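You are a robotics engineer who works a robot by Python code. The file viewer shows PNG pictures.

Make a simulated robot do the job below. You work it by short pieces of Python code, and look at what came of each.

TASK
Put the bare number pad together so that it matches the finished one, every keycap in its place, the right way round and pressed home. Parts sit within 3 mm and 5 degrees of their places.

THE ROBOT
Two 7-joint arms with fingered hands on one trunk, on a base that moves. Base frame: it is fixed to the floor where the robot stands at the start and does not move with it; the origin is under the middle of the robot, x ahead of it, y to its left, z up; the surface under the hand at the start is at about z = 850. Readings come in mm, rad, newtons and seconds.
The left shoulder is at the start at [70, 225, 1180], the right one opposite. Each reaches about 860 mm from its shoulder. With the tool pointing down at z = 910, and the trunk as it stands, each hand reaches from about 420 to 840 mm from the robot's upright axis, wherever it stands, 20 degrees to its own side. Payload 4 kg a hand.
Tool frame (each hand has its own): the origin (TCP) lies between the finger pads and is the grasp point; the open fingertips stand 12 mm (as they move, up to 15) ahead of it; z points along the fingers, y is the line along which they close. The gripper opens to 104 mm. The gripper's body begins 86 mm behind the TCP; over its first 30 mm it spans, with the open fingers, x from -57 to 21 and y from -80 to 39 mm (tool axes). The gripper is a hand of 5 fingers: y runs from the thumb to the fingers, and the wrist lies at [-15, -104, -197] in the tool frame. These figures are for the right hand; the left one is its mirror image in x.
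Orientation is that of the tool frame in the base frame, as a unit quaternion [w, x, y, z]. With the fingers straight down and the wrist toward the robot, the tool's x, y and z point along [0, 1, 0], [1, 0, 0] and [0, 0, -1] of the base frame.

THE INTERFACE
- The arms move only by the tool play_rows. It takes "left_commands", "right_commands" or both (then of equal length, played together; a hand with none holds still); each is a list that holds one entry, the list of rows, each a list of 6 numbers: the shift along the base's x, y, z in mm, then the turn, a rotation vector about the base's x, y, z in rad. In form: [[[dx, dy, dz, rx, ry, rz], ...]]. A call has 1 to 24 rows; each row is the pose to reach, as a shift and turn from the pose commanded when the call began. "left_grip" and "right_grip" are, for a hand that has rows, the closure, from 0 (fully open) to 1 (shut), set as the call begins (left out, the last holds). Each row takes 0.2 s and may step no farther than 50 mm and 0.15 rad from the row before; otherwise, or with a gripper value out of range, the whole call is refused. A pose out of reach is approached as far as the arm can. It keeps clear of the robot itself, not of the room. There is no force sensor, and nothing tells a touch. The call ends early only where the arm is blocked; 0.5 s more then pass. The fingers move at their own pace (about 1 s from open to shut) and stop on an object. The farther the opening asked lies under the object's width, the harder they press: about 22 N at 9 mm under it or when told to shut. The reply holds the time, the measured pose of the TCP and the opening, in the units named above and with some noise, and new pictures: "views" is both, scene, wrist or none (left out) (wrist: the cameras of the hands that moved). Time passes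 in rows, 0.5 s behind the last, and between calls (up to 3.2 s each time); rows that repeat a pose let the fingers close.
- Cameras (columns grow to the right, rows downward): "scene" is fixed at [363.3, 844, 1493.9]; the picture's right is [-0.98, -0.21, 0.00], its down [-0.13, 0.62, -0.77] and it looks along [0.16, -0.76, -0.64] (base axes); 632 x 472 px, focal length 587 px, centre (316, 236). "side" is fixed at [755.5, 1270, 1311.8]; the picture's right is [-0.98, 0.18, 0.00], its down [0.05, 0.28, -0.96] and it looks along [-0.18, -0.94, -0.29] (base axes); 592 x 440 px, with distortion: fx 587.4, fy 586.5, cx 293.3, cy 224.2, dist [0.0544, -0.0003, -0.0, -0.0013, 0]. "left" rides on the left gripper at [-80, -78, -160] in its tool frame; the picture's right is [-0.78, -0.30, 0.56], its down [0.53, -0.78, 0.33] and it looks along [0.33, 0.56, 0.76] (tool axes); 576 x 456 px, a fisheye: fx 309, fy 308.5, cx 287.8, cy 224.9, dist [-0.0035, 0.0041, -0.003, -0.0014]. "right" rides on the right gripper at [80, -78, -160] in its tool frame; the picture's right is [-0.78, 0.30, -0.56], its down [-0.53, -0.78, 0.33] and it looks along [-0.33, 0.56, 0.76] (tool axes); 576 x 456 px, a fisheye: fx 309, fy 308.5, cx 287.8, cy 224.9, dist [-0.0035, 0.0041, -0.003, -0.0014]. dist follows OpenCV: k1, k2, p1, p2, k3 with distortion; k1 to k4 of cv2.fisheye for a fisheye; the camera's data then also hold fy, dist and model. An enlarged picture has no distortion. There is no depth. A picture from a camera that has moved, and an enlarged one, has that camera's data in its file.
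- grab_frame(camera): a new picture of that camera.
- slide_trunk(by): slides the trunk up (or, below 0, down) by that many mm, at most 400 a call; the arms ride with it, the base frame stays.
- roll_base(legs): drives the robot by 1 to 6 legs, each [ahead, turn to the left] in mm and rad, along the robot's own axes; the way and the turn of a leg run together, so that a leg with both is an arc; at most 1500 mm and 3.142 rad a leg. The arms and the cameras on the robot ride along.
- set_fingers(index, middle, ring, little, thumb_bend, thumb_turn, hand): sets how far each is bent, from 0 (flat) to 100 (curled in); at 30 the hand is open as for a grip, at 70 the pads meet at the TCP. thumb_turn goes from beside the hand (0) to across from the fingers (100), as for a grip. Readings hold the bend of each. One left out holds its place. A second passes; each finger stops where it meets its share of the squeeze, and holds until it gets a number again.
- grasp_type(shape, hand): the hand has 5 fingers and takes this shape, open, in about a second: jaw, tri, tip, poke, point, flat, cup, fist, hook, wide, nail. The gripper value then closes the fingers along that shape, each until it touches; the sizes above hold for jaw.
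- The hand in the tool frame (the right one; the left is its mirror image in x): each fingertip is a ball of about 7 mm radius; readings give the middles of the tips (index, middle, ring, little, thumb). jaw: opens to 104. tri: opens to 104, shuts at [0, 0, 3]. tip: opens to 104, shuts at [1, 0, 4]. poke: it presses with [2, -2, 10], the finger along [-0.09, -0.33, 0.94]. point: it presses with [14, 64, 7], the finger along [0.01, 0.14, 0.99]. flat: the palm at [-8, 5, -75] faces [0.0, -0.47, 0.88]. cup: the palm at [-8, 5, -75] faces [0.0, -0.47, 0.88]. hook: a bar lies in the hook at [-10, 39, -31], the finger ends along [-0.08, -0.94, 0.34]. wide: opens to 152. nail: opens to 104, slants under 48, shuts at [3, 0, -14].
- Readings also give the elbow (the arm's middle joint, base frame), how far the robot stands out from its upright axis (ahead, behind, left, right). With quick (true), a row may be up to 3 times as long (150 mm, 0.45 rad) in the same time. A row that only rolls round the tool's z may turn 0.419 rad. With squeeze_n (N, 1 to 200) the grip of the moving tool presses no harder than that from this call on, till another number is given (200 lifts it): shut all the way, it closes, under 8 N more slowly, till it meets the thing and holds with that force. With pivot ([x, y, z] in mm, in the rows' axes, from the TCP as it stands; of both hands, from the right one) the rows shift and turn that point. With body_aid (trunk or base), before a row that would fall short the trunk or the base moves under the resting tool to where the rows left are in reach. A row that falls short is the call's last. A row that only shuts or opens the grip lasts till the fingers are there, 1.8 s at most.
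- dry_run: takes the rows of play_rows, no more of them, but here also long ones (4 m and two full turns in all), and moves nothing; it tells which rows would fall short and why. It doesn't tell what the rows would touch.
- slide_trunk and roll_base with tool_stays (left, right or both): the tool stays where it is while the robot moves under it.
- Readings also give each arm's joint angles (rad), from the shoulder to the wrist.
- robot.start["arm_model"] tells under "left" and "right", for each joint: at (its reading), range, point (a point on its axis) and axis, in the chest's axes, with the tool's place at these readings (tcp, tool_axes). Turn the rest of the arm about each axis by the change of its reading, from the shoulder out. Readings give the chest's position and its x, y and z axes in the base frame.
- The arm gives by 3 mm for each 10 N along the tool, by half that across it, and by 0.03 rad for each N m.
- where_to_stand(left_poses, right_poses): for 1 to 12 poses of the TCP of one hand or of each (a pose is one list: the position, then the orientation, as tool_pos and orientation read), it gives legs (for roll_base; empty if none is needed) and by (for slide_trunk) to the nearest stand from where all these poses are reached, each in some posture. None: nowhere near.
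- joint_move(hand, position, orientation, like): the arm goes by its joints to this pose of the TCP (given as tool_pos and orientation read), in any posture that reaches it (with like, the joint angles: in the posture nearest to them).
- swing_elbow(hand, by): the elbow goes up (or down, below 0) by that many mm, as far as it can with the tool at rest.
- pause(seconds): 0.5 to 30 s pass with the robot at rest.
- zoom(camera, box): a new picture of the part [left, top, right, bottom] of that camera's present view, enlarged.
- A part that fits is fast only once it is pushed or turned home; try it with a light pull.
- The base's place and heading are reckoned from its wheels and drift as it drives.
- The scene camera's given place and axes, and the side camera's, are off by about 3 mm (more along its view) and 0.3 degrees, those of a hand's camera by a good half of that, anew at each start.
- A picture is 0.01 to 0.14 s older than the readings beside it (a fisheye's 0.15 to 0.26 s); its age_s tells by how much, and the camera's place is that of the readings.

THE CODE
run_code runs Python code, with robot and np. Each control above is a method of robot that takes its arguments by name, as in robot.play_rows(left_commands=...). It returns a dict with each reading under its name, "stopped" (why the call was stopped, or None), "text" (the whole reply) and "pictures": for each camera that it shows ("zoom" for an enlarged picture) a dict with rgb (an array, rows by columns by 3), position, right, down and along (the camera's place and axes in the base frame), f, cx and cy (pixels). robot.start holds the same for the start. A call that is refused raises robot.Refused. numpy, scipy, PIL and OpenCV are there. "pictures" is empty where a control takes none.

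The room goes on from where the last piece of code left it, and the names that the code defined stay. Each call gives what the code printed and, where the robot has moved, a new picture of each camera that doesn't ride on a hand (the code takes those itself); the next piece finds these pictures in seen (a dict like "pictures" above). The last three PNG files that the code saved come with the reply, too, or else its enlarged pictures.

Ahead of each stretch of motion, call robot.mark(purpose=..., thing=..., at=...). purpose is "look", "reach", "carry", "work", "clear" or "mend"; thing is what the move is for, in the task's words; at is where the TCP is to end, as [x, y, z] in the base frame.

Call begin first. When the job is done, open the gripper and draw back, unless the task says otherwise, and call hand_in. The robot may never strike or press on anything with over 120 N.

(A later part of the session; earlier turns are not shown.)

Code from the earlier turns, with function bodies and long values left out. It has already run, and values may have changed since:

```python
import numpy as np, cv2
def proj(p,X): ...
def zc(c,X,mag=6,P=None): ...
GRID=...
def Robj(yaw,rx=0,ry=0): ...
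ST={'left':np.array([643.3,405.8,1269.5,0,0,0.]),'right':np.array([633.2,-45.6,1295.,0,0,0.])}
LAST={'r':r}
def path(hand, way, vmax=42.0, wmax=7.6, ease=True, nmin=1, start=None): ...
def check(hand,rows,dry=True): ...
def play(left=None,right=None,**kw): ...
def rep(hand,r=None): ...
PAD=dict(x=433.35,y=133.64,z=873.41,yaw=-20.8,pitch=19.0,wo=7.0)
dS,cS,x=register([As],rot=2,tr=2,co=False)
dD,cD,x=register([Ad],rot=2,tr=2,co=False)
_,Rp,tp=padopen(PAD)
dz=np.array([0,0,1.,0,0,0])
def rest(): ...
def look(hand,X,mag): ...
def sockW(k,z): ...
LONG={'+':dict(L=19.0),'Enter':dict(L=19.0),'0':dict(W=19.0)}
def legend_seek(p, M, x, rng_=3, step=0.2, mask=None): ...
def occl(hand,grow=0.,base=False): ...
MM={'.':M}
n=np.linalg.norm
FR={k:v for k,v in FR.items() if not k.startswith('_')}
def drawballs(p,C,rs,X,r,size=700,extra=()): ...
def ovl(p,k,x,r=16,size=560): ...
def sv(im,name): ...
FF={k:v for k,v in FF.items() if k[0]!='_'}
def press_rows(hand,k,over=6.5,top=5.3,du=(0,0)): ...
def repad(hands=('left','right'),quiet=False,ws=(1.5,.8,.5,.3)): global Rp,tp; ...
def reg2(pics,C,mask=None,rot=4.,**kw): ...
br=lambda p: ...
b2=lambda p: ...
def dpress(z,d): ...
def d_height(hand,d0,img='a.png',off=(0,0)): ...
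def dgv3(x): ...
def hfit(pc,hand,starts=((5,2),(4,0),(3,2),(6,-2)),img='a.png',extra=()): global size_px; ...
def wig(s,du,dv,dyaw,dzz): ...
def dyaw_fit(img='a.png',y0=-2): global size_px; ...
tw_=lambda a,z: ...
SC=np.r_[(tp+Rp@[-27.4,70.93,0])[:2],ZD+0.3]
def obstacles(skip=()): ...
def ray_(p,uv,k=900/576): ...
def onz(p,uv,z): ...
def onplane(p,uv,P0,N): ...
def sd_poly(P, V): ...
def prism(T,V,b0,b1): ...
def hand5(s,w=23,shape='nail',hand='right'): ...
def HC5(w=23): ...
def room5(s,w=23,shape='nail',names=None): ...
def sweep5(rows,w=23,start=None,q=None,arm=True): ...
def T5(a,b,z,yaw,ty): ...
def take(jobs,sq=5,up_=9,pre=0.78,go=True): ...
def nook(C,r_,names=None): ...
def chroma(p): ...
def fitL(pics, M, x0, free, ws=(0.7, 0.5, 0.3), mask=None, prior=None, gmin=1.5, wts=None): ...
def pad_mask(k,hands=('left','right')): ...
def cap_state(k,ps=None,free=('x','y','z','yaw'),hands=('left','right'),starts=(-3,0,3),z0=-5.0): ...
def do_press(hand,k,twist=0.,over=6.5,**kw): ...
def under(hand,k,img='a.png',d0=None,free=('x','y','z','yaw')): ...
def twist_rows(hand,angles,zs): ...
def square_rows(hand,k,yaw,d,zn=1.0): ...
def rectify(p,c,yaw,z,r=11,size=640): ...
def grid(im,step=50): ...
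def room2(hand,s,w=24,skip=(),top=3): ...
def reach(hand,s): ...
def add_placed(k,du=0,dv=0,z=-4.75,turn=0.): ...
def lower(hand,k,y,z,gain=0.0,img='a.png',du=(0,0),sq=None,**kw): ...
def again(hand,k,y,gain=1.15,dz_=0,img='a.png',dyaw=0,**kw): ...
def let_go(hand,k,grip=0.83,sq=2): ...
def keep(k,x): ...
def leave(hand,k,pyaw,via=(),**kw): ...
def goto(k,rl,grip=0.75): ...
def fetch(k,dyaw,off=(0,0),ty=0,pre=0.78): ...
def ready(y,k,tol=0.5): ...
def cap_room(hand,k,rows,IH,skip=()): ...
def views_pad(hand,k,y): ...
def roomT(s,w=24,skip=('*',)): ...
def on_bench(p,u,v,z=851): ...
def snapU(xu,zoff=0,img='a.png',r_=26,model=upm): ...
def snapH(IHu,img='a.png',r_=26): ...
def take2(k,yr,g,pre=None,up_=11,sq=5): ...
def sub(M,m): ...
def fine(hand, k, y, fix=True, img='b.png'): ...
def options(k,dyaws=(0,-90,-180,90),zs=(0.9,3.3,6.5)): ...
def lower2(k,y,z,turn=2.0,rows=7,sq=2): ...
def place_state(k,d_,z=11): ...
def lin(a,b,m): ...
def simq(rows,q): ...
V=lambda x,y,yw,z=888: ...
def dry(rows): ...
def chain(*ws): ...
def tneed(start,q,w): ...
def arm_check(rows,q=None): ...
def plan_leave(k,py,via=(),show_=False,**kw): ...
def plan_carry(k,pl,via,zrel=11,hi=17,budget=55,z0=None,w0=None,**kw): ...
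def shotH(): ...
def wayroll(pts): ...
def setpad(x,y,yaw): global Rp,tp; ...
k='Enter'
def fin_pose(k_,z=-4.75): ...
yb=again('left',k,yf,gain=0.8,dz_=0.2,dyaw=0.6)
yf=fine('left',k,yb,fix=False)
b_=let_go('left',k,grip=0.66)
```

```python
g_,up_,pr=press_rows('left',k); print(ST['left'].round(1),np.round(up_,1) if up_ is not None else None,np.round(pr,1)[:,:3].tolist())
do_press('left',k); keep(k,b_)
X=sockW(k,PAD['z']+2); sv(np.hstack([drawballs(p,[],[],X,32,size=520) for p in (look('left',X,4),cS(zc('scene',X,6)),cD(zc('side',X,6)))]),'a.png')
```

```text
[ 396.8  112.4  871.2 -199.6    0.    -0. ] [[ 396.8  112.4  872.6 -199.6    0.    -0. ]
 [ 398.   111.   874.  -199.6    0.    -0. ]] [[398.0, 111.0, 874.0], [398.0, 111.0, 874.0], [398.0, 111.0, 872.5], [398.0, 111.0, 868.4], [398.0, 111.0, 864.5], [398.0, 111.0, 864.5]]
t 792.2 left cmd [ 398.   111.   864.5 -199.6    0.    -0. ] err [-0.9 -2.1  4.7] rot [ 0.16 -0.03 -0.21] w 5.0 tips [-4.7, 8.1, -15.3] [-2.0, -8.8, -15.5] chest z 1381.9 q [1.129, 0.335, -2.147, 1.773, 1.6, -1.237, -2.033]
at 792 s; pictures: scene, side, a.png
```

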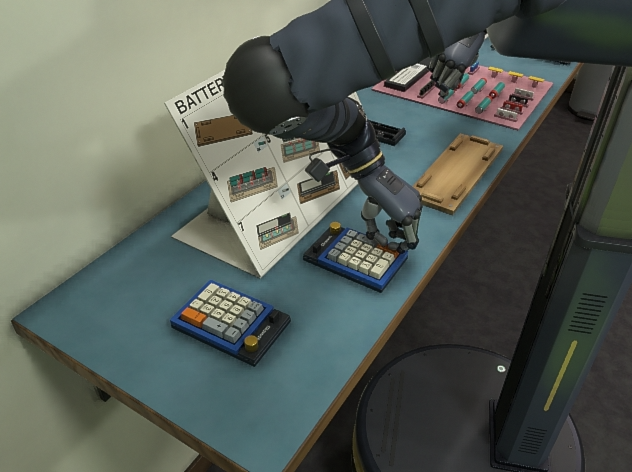

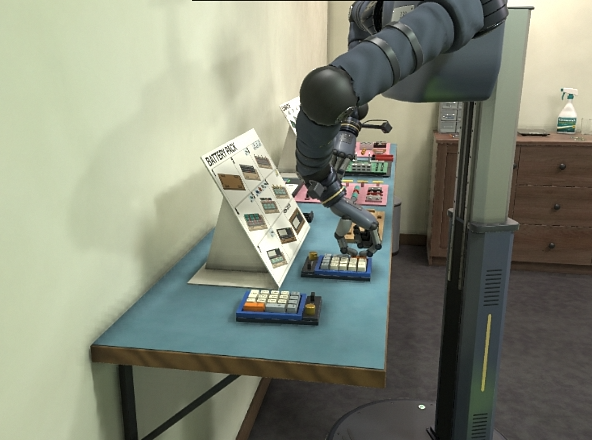

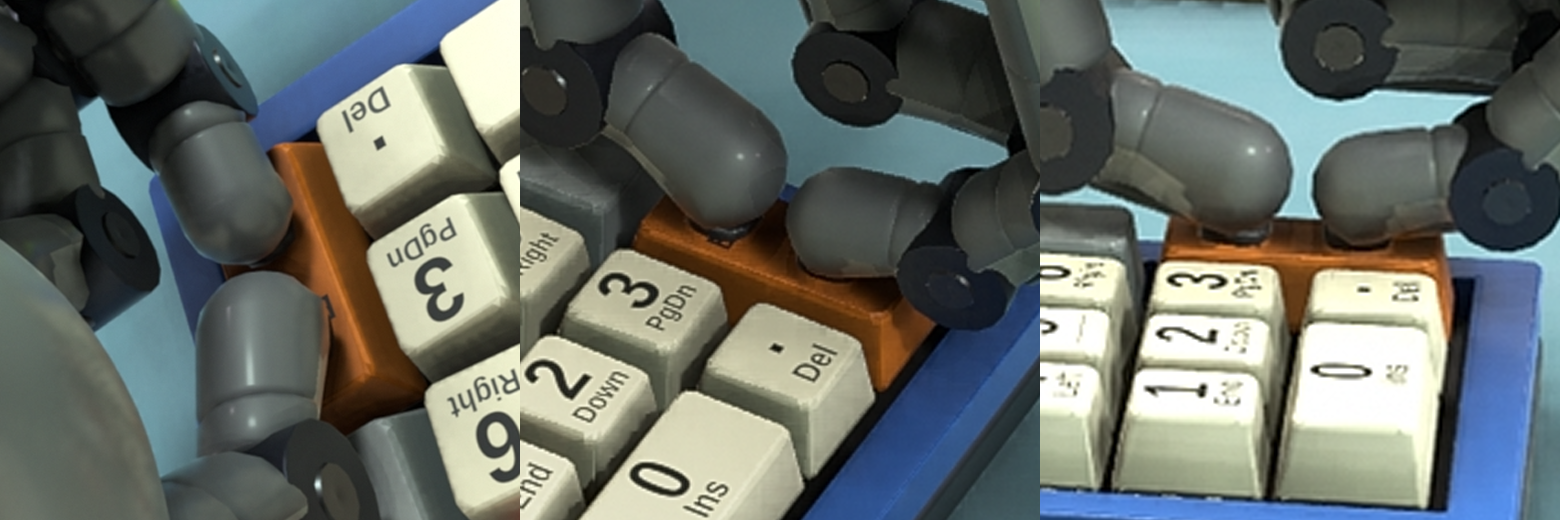

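```python
X=sockW('6',PAD['z']+2); mk=occl('left')
Ph=look('left',(X+tp)/2-[0,0,4],2.2); Pm=look('left',X-[0,0,3],3.6)
d,cR,cnt,rms,obs=reg2([Ph,Pm],X,mask=mk,d0=LAST['d'],rot=10); print(d.round(2),cnt,rms)
ims=[]
for k_ in ('6','5','3','2','9','8'):
    Xk=sockW(k_,PAD['z']+2); ps=[cR(look('left',Xk,6)),cS(zc('scene',Xk,6)),cD(zc('side',Xk,6))]
    y_,_=cap_state(k_,ps,free=('x','y','z','yaw'),z0=-4.7,starts=(-5,-3,0,3))
    if k_=='6': sv(np.hstack([ovl(p,k_,y_,16,560) for p in ps]),'a.png')
```

```text
[-3.16 -0.3   4.73  9.22 -8.32 -8.89] {'s': 0, 'f': 428, 'l': 3171} 0.10775761543077914
6 turn -4.0 [np.float64(-4.0), np.float64(-4.0), np.float64(-4.0), np.float64(-3.7)] uvz [-0.11  0.06 -4.65] tilt 0 0 [411, 331, 95] 0.079
5 turn 1.2 [np.float64(1.2), np.float64(1.2), np.float64(1.2), np.float64(1.2)] uvz [ 0.06  0.08 -4.84] tilt 0 0 [335, 278, 72] 0.062
3 turn 0.2 [np.float64(0.2), np.float64(0.2), np.float64(0.2), np.float64(0.2)] uvz [ 0.16  0.   -4.73] tilt 0 0 [405, 358, 78] 0.046
2 turn -0.3 [np.float64(-0.3), np.float64(-0.3), np.float64(-0.3), np.float64(-0.3)] uvz [ 0.1  -0.03 -4.69] tilt 0 0 [402, 354, 73] 0.042
9 turn 0.1 [np.float64(0.1), np.float64(0.1), np.float64(0.1), np.float64(0.1)] uvz [ 0.02 -0.02 -4.7 ] tilt 0 0 [440, 363, 82] 0.049
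8 turn 1.0 [np.float64(1.0), np.float64(0.9), np.float64(0.9), np.float64(1.0)] uvz [ 0.1   0.01 -4.75] tilt 0 0 [338, 280, 86] 0.038
at 792 s; pictures: a.png
```

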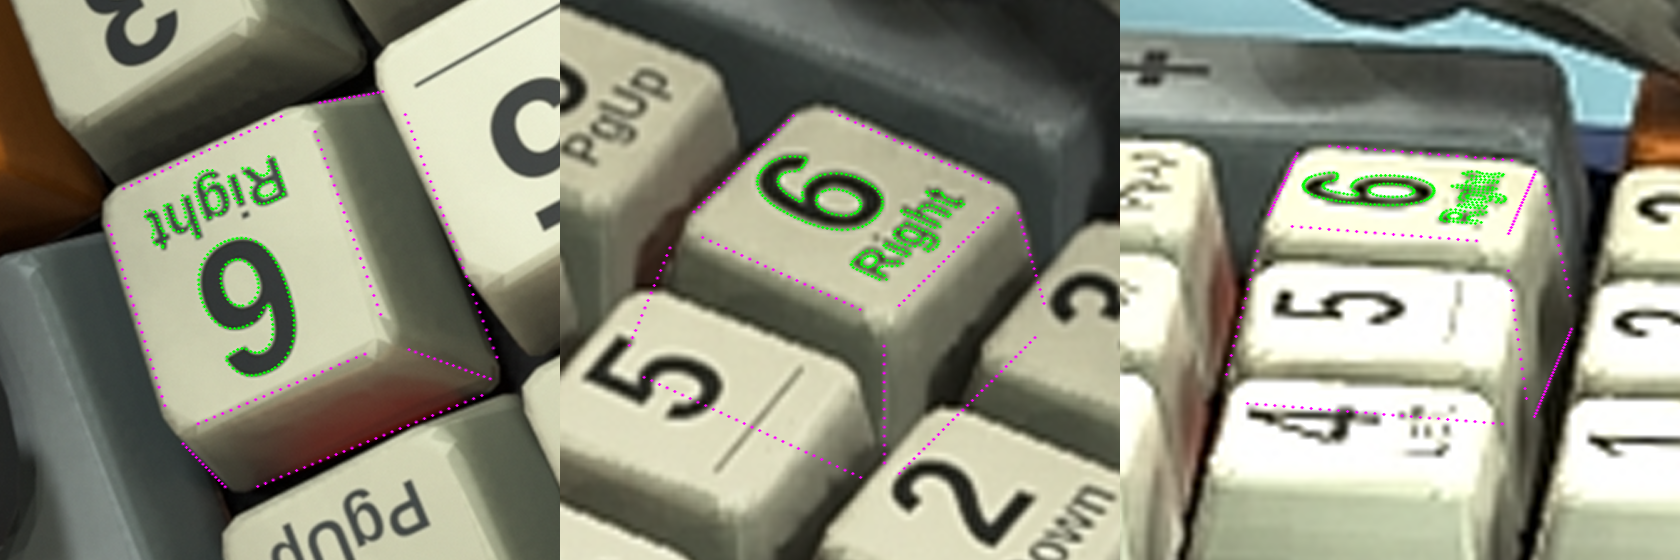

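```python
RES={}
for k_ in ('Num','/','*','-','7','4','1','0','.','+'):
    Xk=sockW(k_,PAD['z']+2); ps=[cR(look('left',Xk,6 if k_ not in LONG else 5.5)),cS(zc('scene',Xk,6)),cD(zc('side',Xk,6))]
    RES[k_],_=cap_state(k_,ps,free=('x','y','z','yaw'),z0=-4.7,starts=(-3,0,3))
print('finished pad, same models:')
def top_mask(p,W,K,x): return W[:,2]>x['z']+8.5
for k_ in ('6','5','-','Num','7','9','3','2'):
    y0=fin_pose(k_); Xk=np.array([y0['x'],y0['y'],y0['z']+6]); ps=[cS(zc('scene',Xk,6)),cD(zc('side',Xk,6))]
    y1,sc=legend_seek(ps[0],MM[k_],y0,rng_=1.5,step=.15); y1=fitL(ps,MM[k_],y1,['x','y','z','yaw'],mask=top_mask)
    print(k_,round(y1['yaw']-FF['yaw'],1),round(y1['z']-PAD['z'],2),y1['_n'],round(y1['_rms'],3))
```

```text
Num turn -2.8 [np.float64(-2.8), np.float64(-2.8), np.float64(-2.8)] uvz [-0.24  0.03 -4.73] tilt 0 0 [465, 439, 92] 0.046
/ turn -1.3 [np.float64(-2.0), np.float64(-1.3), np.float64(-1.2)] uvz [ 0.27  0.14 -4.96] tilt 0 0 [202, 124, 83] 0.105
* turn -0.9 [np.float64(-0.9), np.float64(-0.9), np.float64(-0.9)] uvz [ 0.27  0.09 -4.93] tilt 0 0 [200, 121, 85] 0.081
- turn 3.1 [np.float64(3.1), np.float64(3.1), np.float64(3.1)] uvz [ 0.19  0.06 -4.88] tilt 0 0 [176, 127, 75] 0.063
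7 turn -1.9 [np.float64(-1.9), np.float64(-1.9), np.float64(-1.9)] uvz [-0.1  -0.02 -4.67] tilt 0 0 [397, 336, 98] 0.055
4 turn -0.3 [np.float64(-0.3), np.float64(-0.3), np.float64(-0.3)] uvz [ 0.03  0.05 -4.77] tilt 0 0 [381, 337, 95] 0.061
1 turn 0.7 [np.float64(0.7), np.float64(0.7), np.float64(0.7)] uvz [ 0.06  0.04 -4.71] tilt 0 0 [360, 349, 103] 0.046
0 turn 0.6 [np.float64(0.6), np.float64(0.6), np.float64(0.6)] uvz [-0.05 -0.09 -4.62] tilt 0 0 [376, 420, 181] 0.073
. turn -0.8 [np.float64(-0.8), np.float64(-0.8), np.float64(-0.8)] uvz [ 0.1  -0.01 -4.76] tilt 0 0 [253, 226, 77] 0.104
+ turn 0.4 [np.float64(0.4), np.float64(0.4), np.float64(0.4)] uvz [ 0.13  0.07 -4.83] tilt 0 0 [164, 72, 52] 0.073
finished pad, same models:
6 -0.4 -5.0 [336, 43] 0.056
5 0.6 -4.99 [264, 44] 0.075
- -0.0 -4.94 [113, 44] 0.045
Num -0.5 -4.98 [406, 44] 0.04
7 0.2 -5.06 [318, 44] 0.056
9 -0.2 -4.96 [353, 44] 0.045
3 0.2 -4.78 [343, 44] 0.052
2 -0.0 -4.78 [341, 44] 0.046
at 792 s; pictures: 2837_zoom.png, 2838_zoom.png, 2839_zoom.png
```

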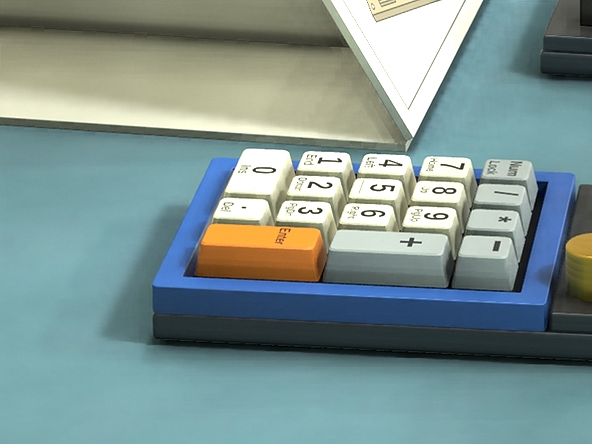

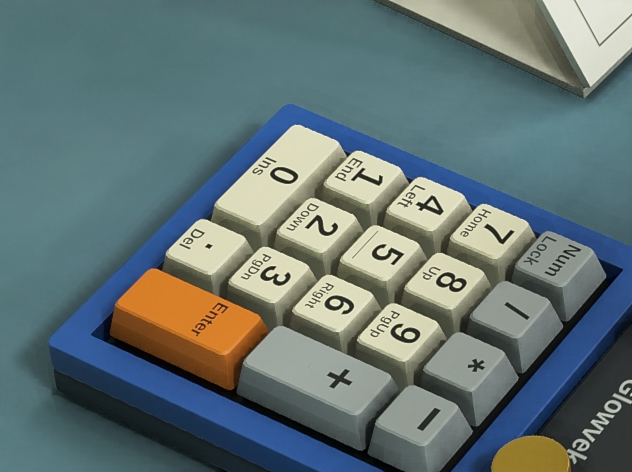

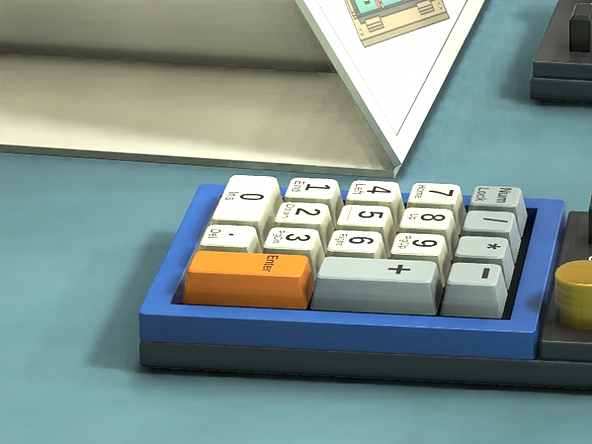

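```python
s=ST['left']+11*dz
rl=np.vstack([[s],path('left',[[394,113,905,-198],[372,128,965,-188],[345,150,1000,-175]],start=s,vmax=36,wmax=6)])
print(rl.round(0)); print(check('left',rl,dry=False),dry(rl),arm_check(rl)); print([room2('left',v,w=w_,top=1) for v,w_ in zip(rl,(5,20,45,70,104,104,104,104))])
print(LAST['r']['right_grip_width'],np.round(LAST['r']['right_tool_pos']),LAST['r']['right_shape'])
```

```text
[[ 398.  111.  876. -200.    0.   -0.]
 [ 397.  112.  890. -199.    0.   -0.]
 [ 391.  115.  918. -197.    0.    0.]
 [ 380.  122.  948. -192.    0.    0.]
 [ 368.  131.  972. -186.    0.    0.]
 [ 356.  140.  989. -181.    0.    0.]
 [ 348.  147.  998. -177.    0.    0.]
 [ 345.  150. 1000. -175.    0.    0.]]
rows 8 sign 94 wall 245 wrist 291..430 every row is in reach ('arm-sign', 97, 'min q6', np.float64(1.15), 'end', array([ 1.32,  0.73, -2.08,  2.33,  1.63, -1.15, -1.56]))
[[(4.1, 'seated Enter')], [(19.0, 'seated Enter')], [(46.6, 'seated +')], [(77.1, 'seated +')], [(100.6, 'seated 6')], [(117.9, 'seated 2')], [(126.2, 'seated 0')], [(128.6, 'seated 0')]]
24.8 [ 333. -314.  950.] nail
at 792 s; pictures: scene, side
```

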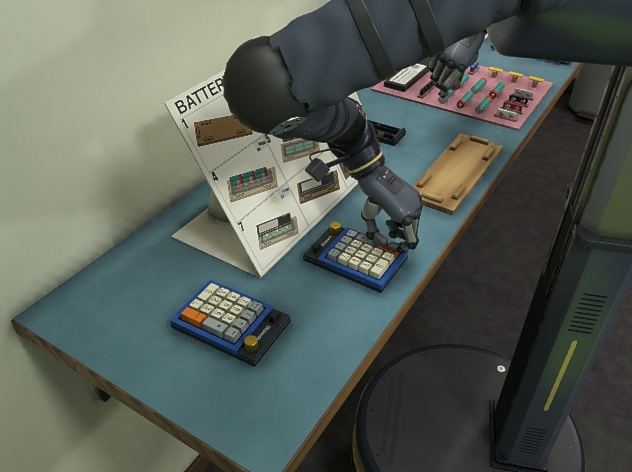

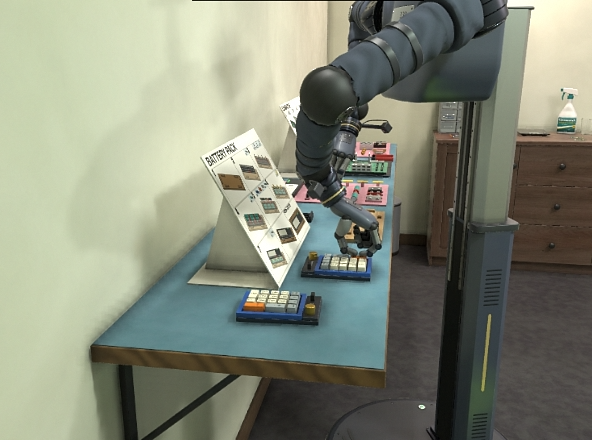

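```python
rl=np.vstack([[s],path('left',[[397,112,905,-199],[388,122,965,-192],[378,136,1005,-184]],start=s,vmax=36,wmax=6)])
print(check('left',rl,dry=False),dry(rl),arm_check(rl))
robot.mark(purpose='clear',thing='number pad',at=[float(v) for v in rl[-1][:3]])
play(left=rl,right=[ST['right']],left_grip=0.0,right_grip=0.0,squeeze_n=200); rest(); rep('left'); rep('right')
p0=dict(PAD); repad(); 
for k_ in GRID: RES[k_],_=cap_state(k_,z0=-4.7)
ps=[cS(zc('scene',tp+Rp@[0,12,0],4)),cS(zc('scene',np.array([FF['x'],FF['y'],tp[2]])+Robj(FF['yaw'])@[0,12,0],3.3))]
cs=[tp+Rp@[0,14,0],np.array([FF['x'],FF['y'],tp[2]])+Robj(FF['yaw'])@[0,14,0]]
sv(np.hstack([rectify(p,c,y_,PAD['z']+5.4,r=80,size=800) for p,c,y_ in zip(ps,cs,(PAD['yaw'],FF['yaw']))]),'a.png')
sv(np.hstack([cv2.resize(br(p)['rgb'],None,fx=1.3,fy=1.3,interpolation=cv2.INTER_CUBIC) for p in ps]),'b.png')
pd=[zc('side',c,5) for c in cs]; sv(np.hstack([cv2.resize(p['rgb'],None,fx=1.3,fy=1.3,interpolation=cv2.INTER_CUBIC) for p in pd]),'c.png')
```

```text
rows 6 sign 94 wall 245 wrist 320..430 every row is in reach ('arm-sign', 97, 'min q6', np.float64(1.24), 'end', array([ 1.36,  0.62, -2.04,  2.22,  1.74, -1.25, -1.71]))
t 794.5 left cmd [ 378.  136. 1005. -184.    0.    0.] err [-0.9 -3.3  2.4] rot [ 0.32 -0.01 -0.13] w 97.1 tips [-0.2, 57.7, 1.4] [-0.1, -59.0, 2.2] chest z 1384.1 q [1.358, 0.609, -2.033, 2.218, 1.737, -1.251, -1.7]
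t 794.5 right cmd [ 334.2 -312.8  950.    70.   -15.     0. ] err [-0.3 -1.   0.3] rot [ 0.18 -0.21 -0.18] w 98.3 tips [-0.4, 56.9, 3.5] [0.0, -58.7, 0.8] chest z 1384.1 q [0.777, 1.751, -2.185, 2.309, -1.429, -0.218, 1.569]
pad moved [-0.01 -0.07  0.02] {'s': 0, 'f': 797, 'l': 1711} 0.068
Num turn -2.7 [np.float64(-2.7), np.float64(-2.7), np.float64(-2.6)] uvz [-0.11  0.04 -4.86] tilt 0 0 [430, 94] 0.066
/ turn -1.8 [np.float64(-1.8), np.float64(-1.8), np.float64(-1.8)] uvz [ 0.43  0.1  -5.08] tilt 0 0 [123, 82] 0.062
* turn -1.8 [np.float64(-1.8), np.float64(-1.8), np.float64(-1.8)] uvz [ 0.4   0.13 -5.06] tilt 0 0 [122, 84] 0.067
- turn 3.0 [np.float64(3.0), np.float64(3.0), np.float64(3.0)] uvz [ 0.22  0.06 -4.89] tilt 0 0 [125, 74] 0.061
7 turn -2.0 [np.float64(-2.0), np.float64(-2.0), np.float64(-2.0)] uvz [ 0.   -0.02 -4.83] tilt 0 0 [344, 97] 0.07
8 turn 0.7 [np.float64(0.7), np.float64(0.7), np.float64(0.7)] uvz [ 0.28  0.08 -4.94] tilt 0 0 [277, 85] 0.058
9 turn 0.0 [np.float64(-0.0), np.float64(0.0), np.float64(0.0)] uvz [ 0.4   0.15 -5.02] tilt 0 0 [360, 86] 0.057
+ turn 0.4 [np.float64(0.4), np.float64(0.4), np.float64(0.4)] uvz [ 0.48  0.15 -5.01] tilt 0 0 [194, 124] 0.082
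4 turn -0.2 [np.float64(-0.2), np.float64(-0.2), np.float64(-0.1)] uvz [ 0.11  0.04 -4.87] tilt 0 0 [337, 95] 0.06
5 turn 1.1 [np.float64(0.3), np.float64(0.3), np.float64(1.1)] uvz [ 0.12  0.1  -4.83] tilt 0 0 [278, 73] 0.069
6 turn -3.9 [np.float64(-3.9), np.float64(-3.9), np.float64(-3.9)] uvz [ 0.06  0.07 -4.84] tilt 0 0 [340, 95] 0.061
1 turn 0.8 [np.float64(0.8), np.float64(0.9), np.float64(0.9)] uvz [-0.17 -0.06 -4.45] tilt 0 0 [349, 107] 0.061
2 turn -0.1 [np.float64(0.0), np.float64(-0.2), np.float64(-0.1)] uvz [ 0.31  0.05 -4.87] tilt 0 0 [351, 76] 0.058
3 turn 0.3 [np.float64(0.2), np.float64(0.3), np.float64(0.3)] uvz [ 0.13 -0.02 -4.69] tilt 0 0 [358, 80] 0.062
Enter turn 0.0 [np.float64(0.0), np.float64(0.1), np.float64(0.0)] uvz [ 0.76  0.17 -5.18] tilt 0 0 [335, 128] 0.088
0 turn 0.6 [np.float64(0.6), np.float64(0.6), np.float64(0.6)] uvz [-0.18 -0.1  -4.49] tilt 0 0 [418, 181] 0.067
. turn -0.4 [np.float64(-0.4), np.float64(-0.4), np.float64(-0.4)] uvz [-0.16 -0.11 -4.51] tilt 0 0 [246, 97] 0.076
at 820 s; pictures: scene, side, a.png, b.png, c.png
```

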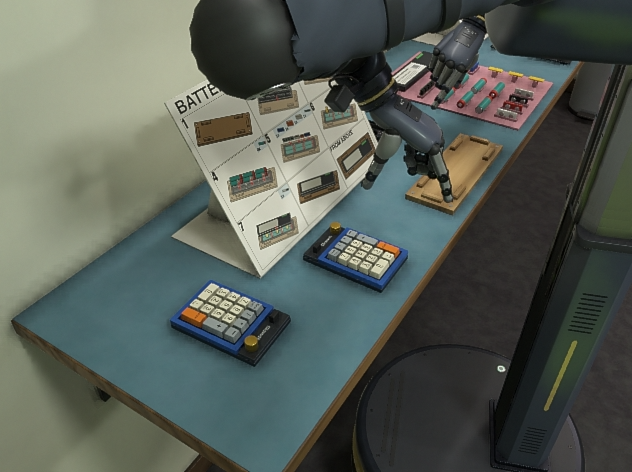

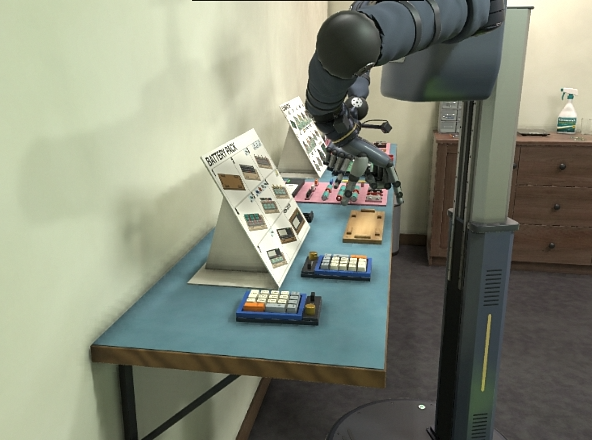

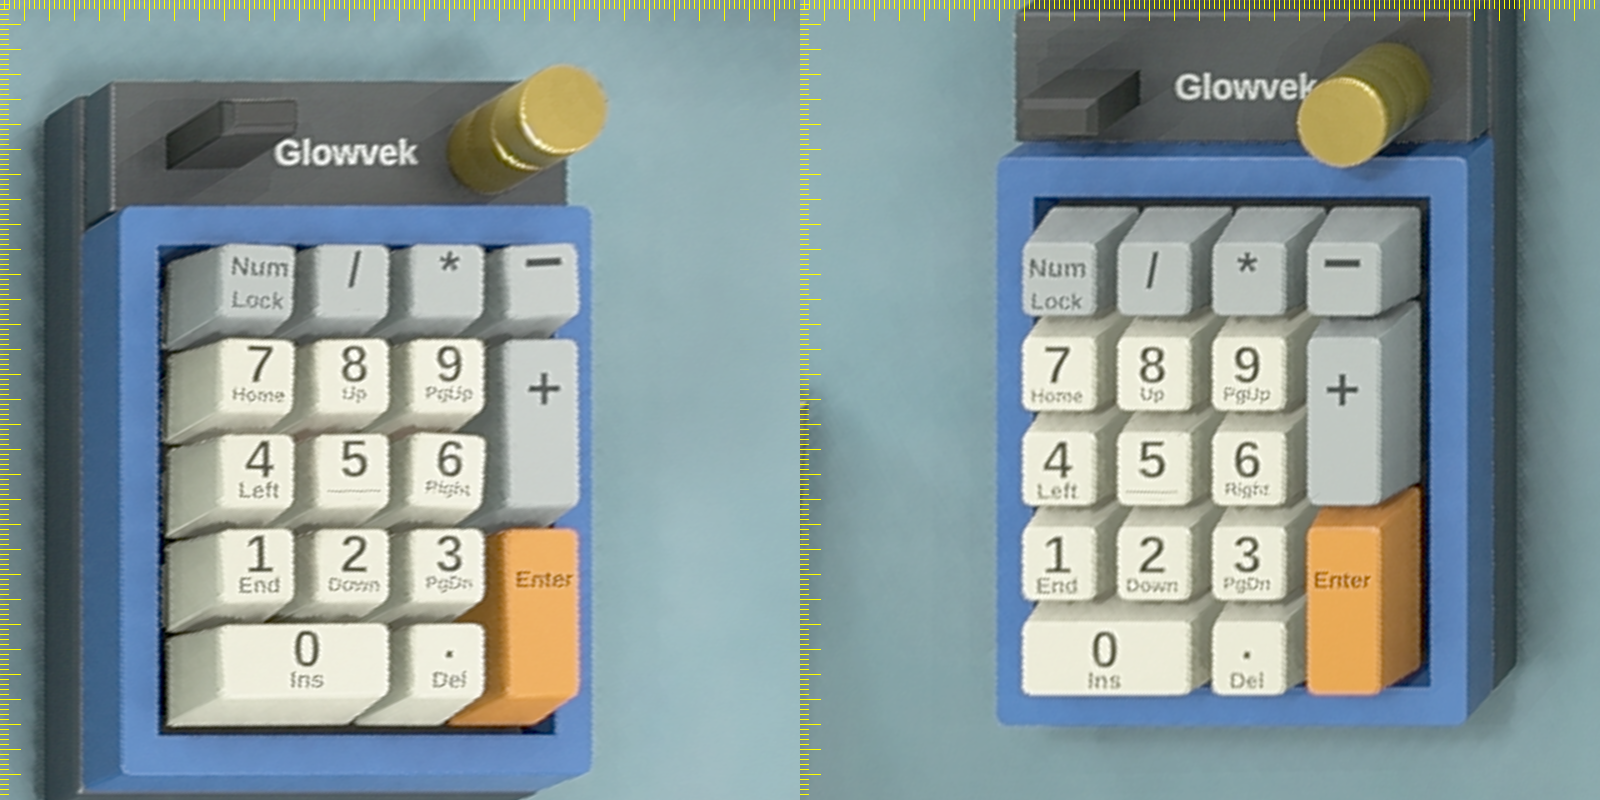

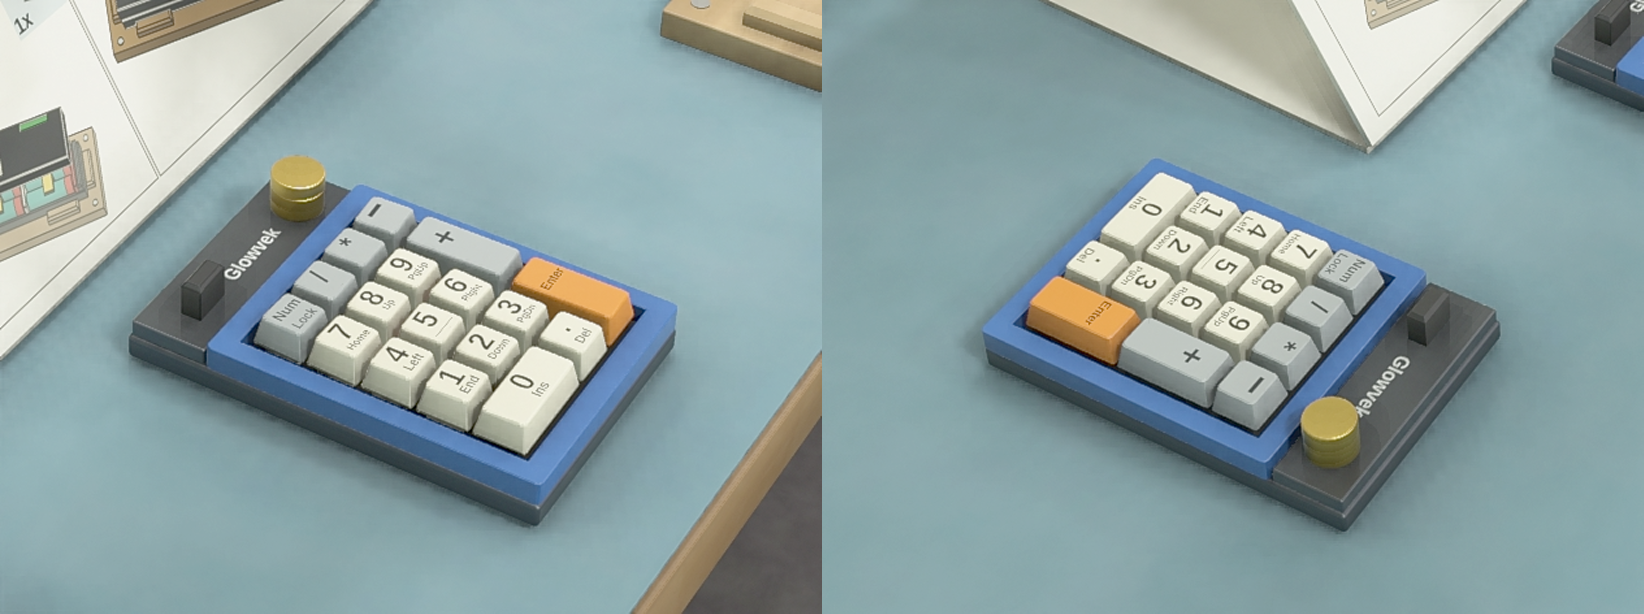

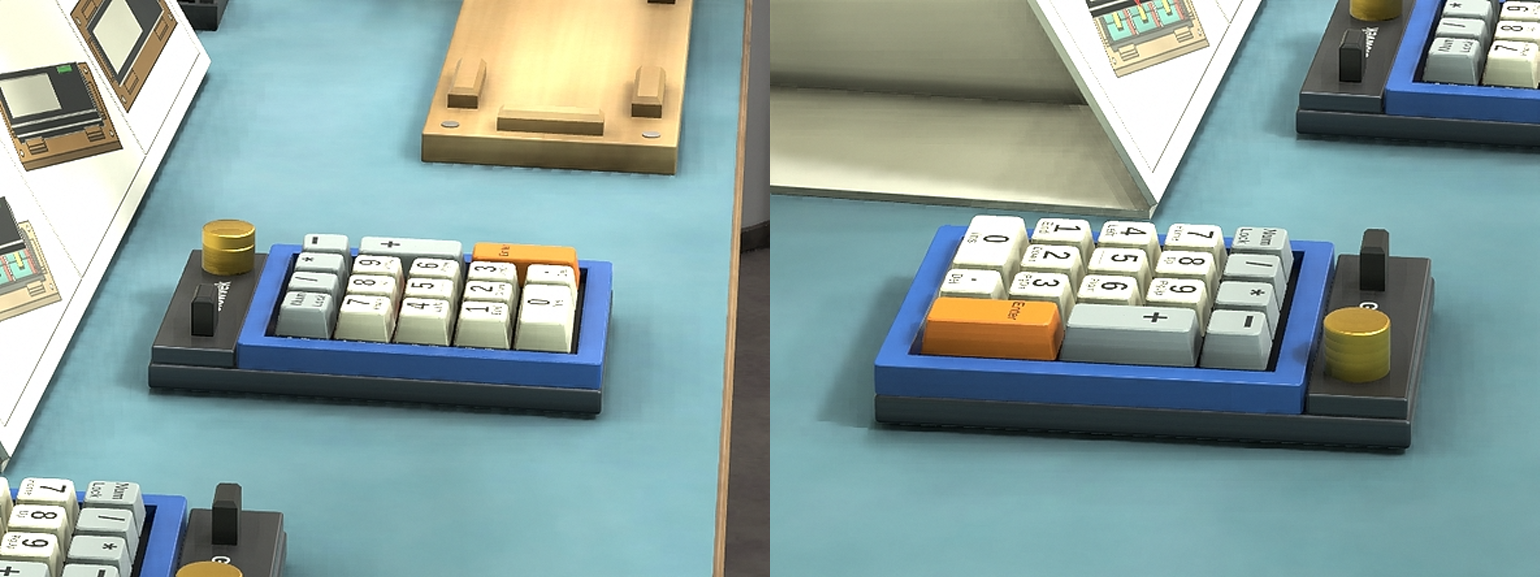

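```python
def both(q,z):
    a=np.array([FR['x'],FR['y'],0])+Robj(FR['yaw'])@np.r_[q,0]; b=np.array([FF['x'],FF['y'],0])+Robj(FF['yaw'])@np.r_[q,0]; a[2]=b[2]=z; return a,b
qk=(Robj(FR['yaw']).T@(np.r_[obstacles()['pad knob'][0][:2],0]-[FR['x'],FR['y'],0]))[:2]; qd=(Robj(FR['yaw']).T@(np.r_[SC[:2],0]-[FR['x'],FR['y'],0]))[:2]
rows_=[]
for cam,cf in (('side',cD),('scene',cS)):
    ims=[]
    for q,ztop,kind in ((qk,881,'k'),(qd,879.2,'d')):
        for X,yw in zip(both(q,ztop),(FR['yaw'],FF['yaw'])):
            p=cf(zc(cam,X-[0,0,7],6)); a=np.linspace(0,2*np.pi,60)
            ring=np.c_[8.6*np.cos(a),8.6*np.sin(a),0*a] if kind=='k' else np.vstack([np.linspace(u,v,15) for u,v in zip([[-7.2,-3.2,0],[7.2,-3.2,0],[7.2,3.2,0],[-7.2,3.2,0]],[[7.2,-3.2,0],[7.2,3.2,0],[-7.2,3.2,0],[-7.2,-3.2,0]])])
            W=ring@Robj(yw).T+X; uv=proj(p,W); c=proj(p,(X-[0,0,7])[None])[0]; h=n(proj(p,(X-[0,0,7]+p['right']*20)[None])[0]-c); sc_=200/h
            im=cv2.warpAffine(br(p)['rgb'],np.array([[sc_,0,200-sc_*c[0]],[0,sc_,200-sc_*c[1]]]),(400,400),flags=cv2.INTER_CUBIC)
            for u in (uv-c)*sc_+200: cv2.circle(im,(int(round(u[0])),int(round(u[1]))),1,(255,0,255),-1)
            ims.append(im)
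    rows_.append(np.hstack(ims))
sv(np.vstack(rows_),'a.png')
```

```text
at 823 s; pictures: a.png
```

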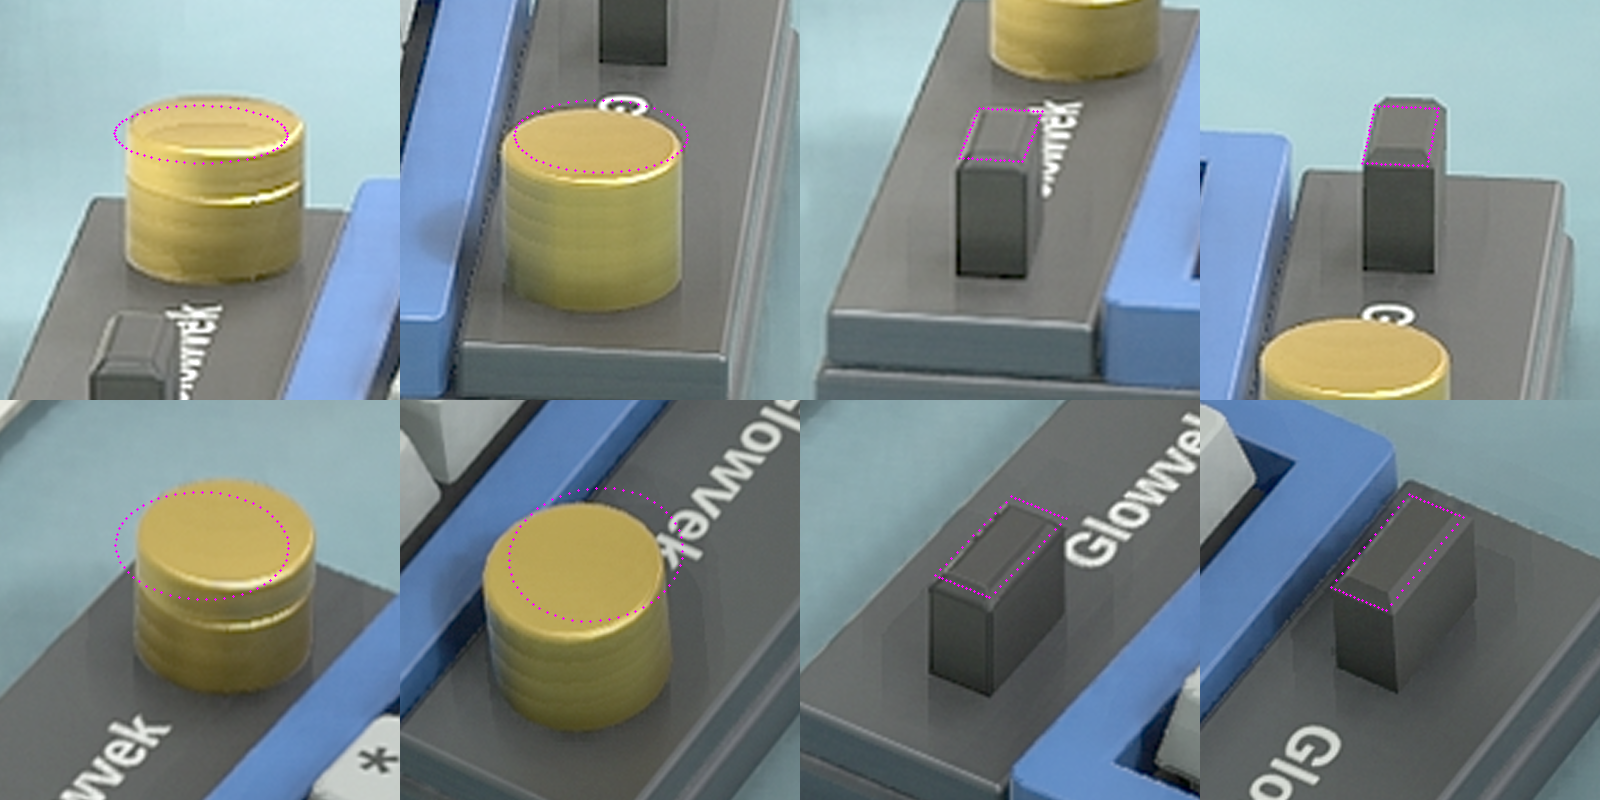

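Request:
hand_in()

```text
Handed in.
```

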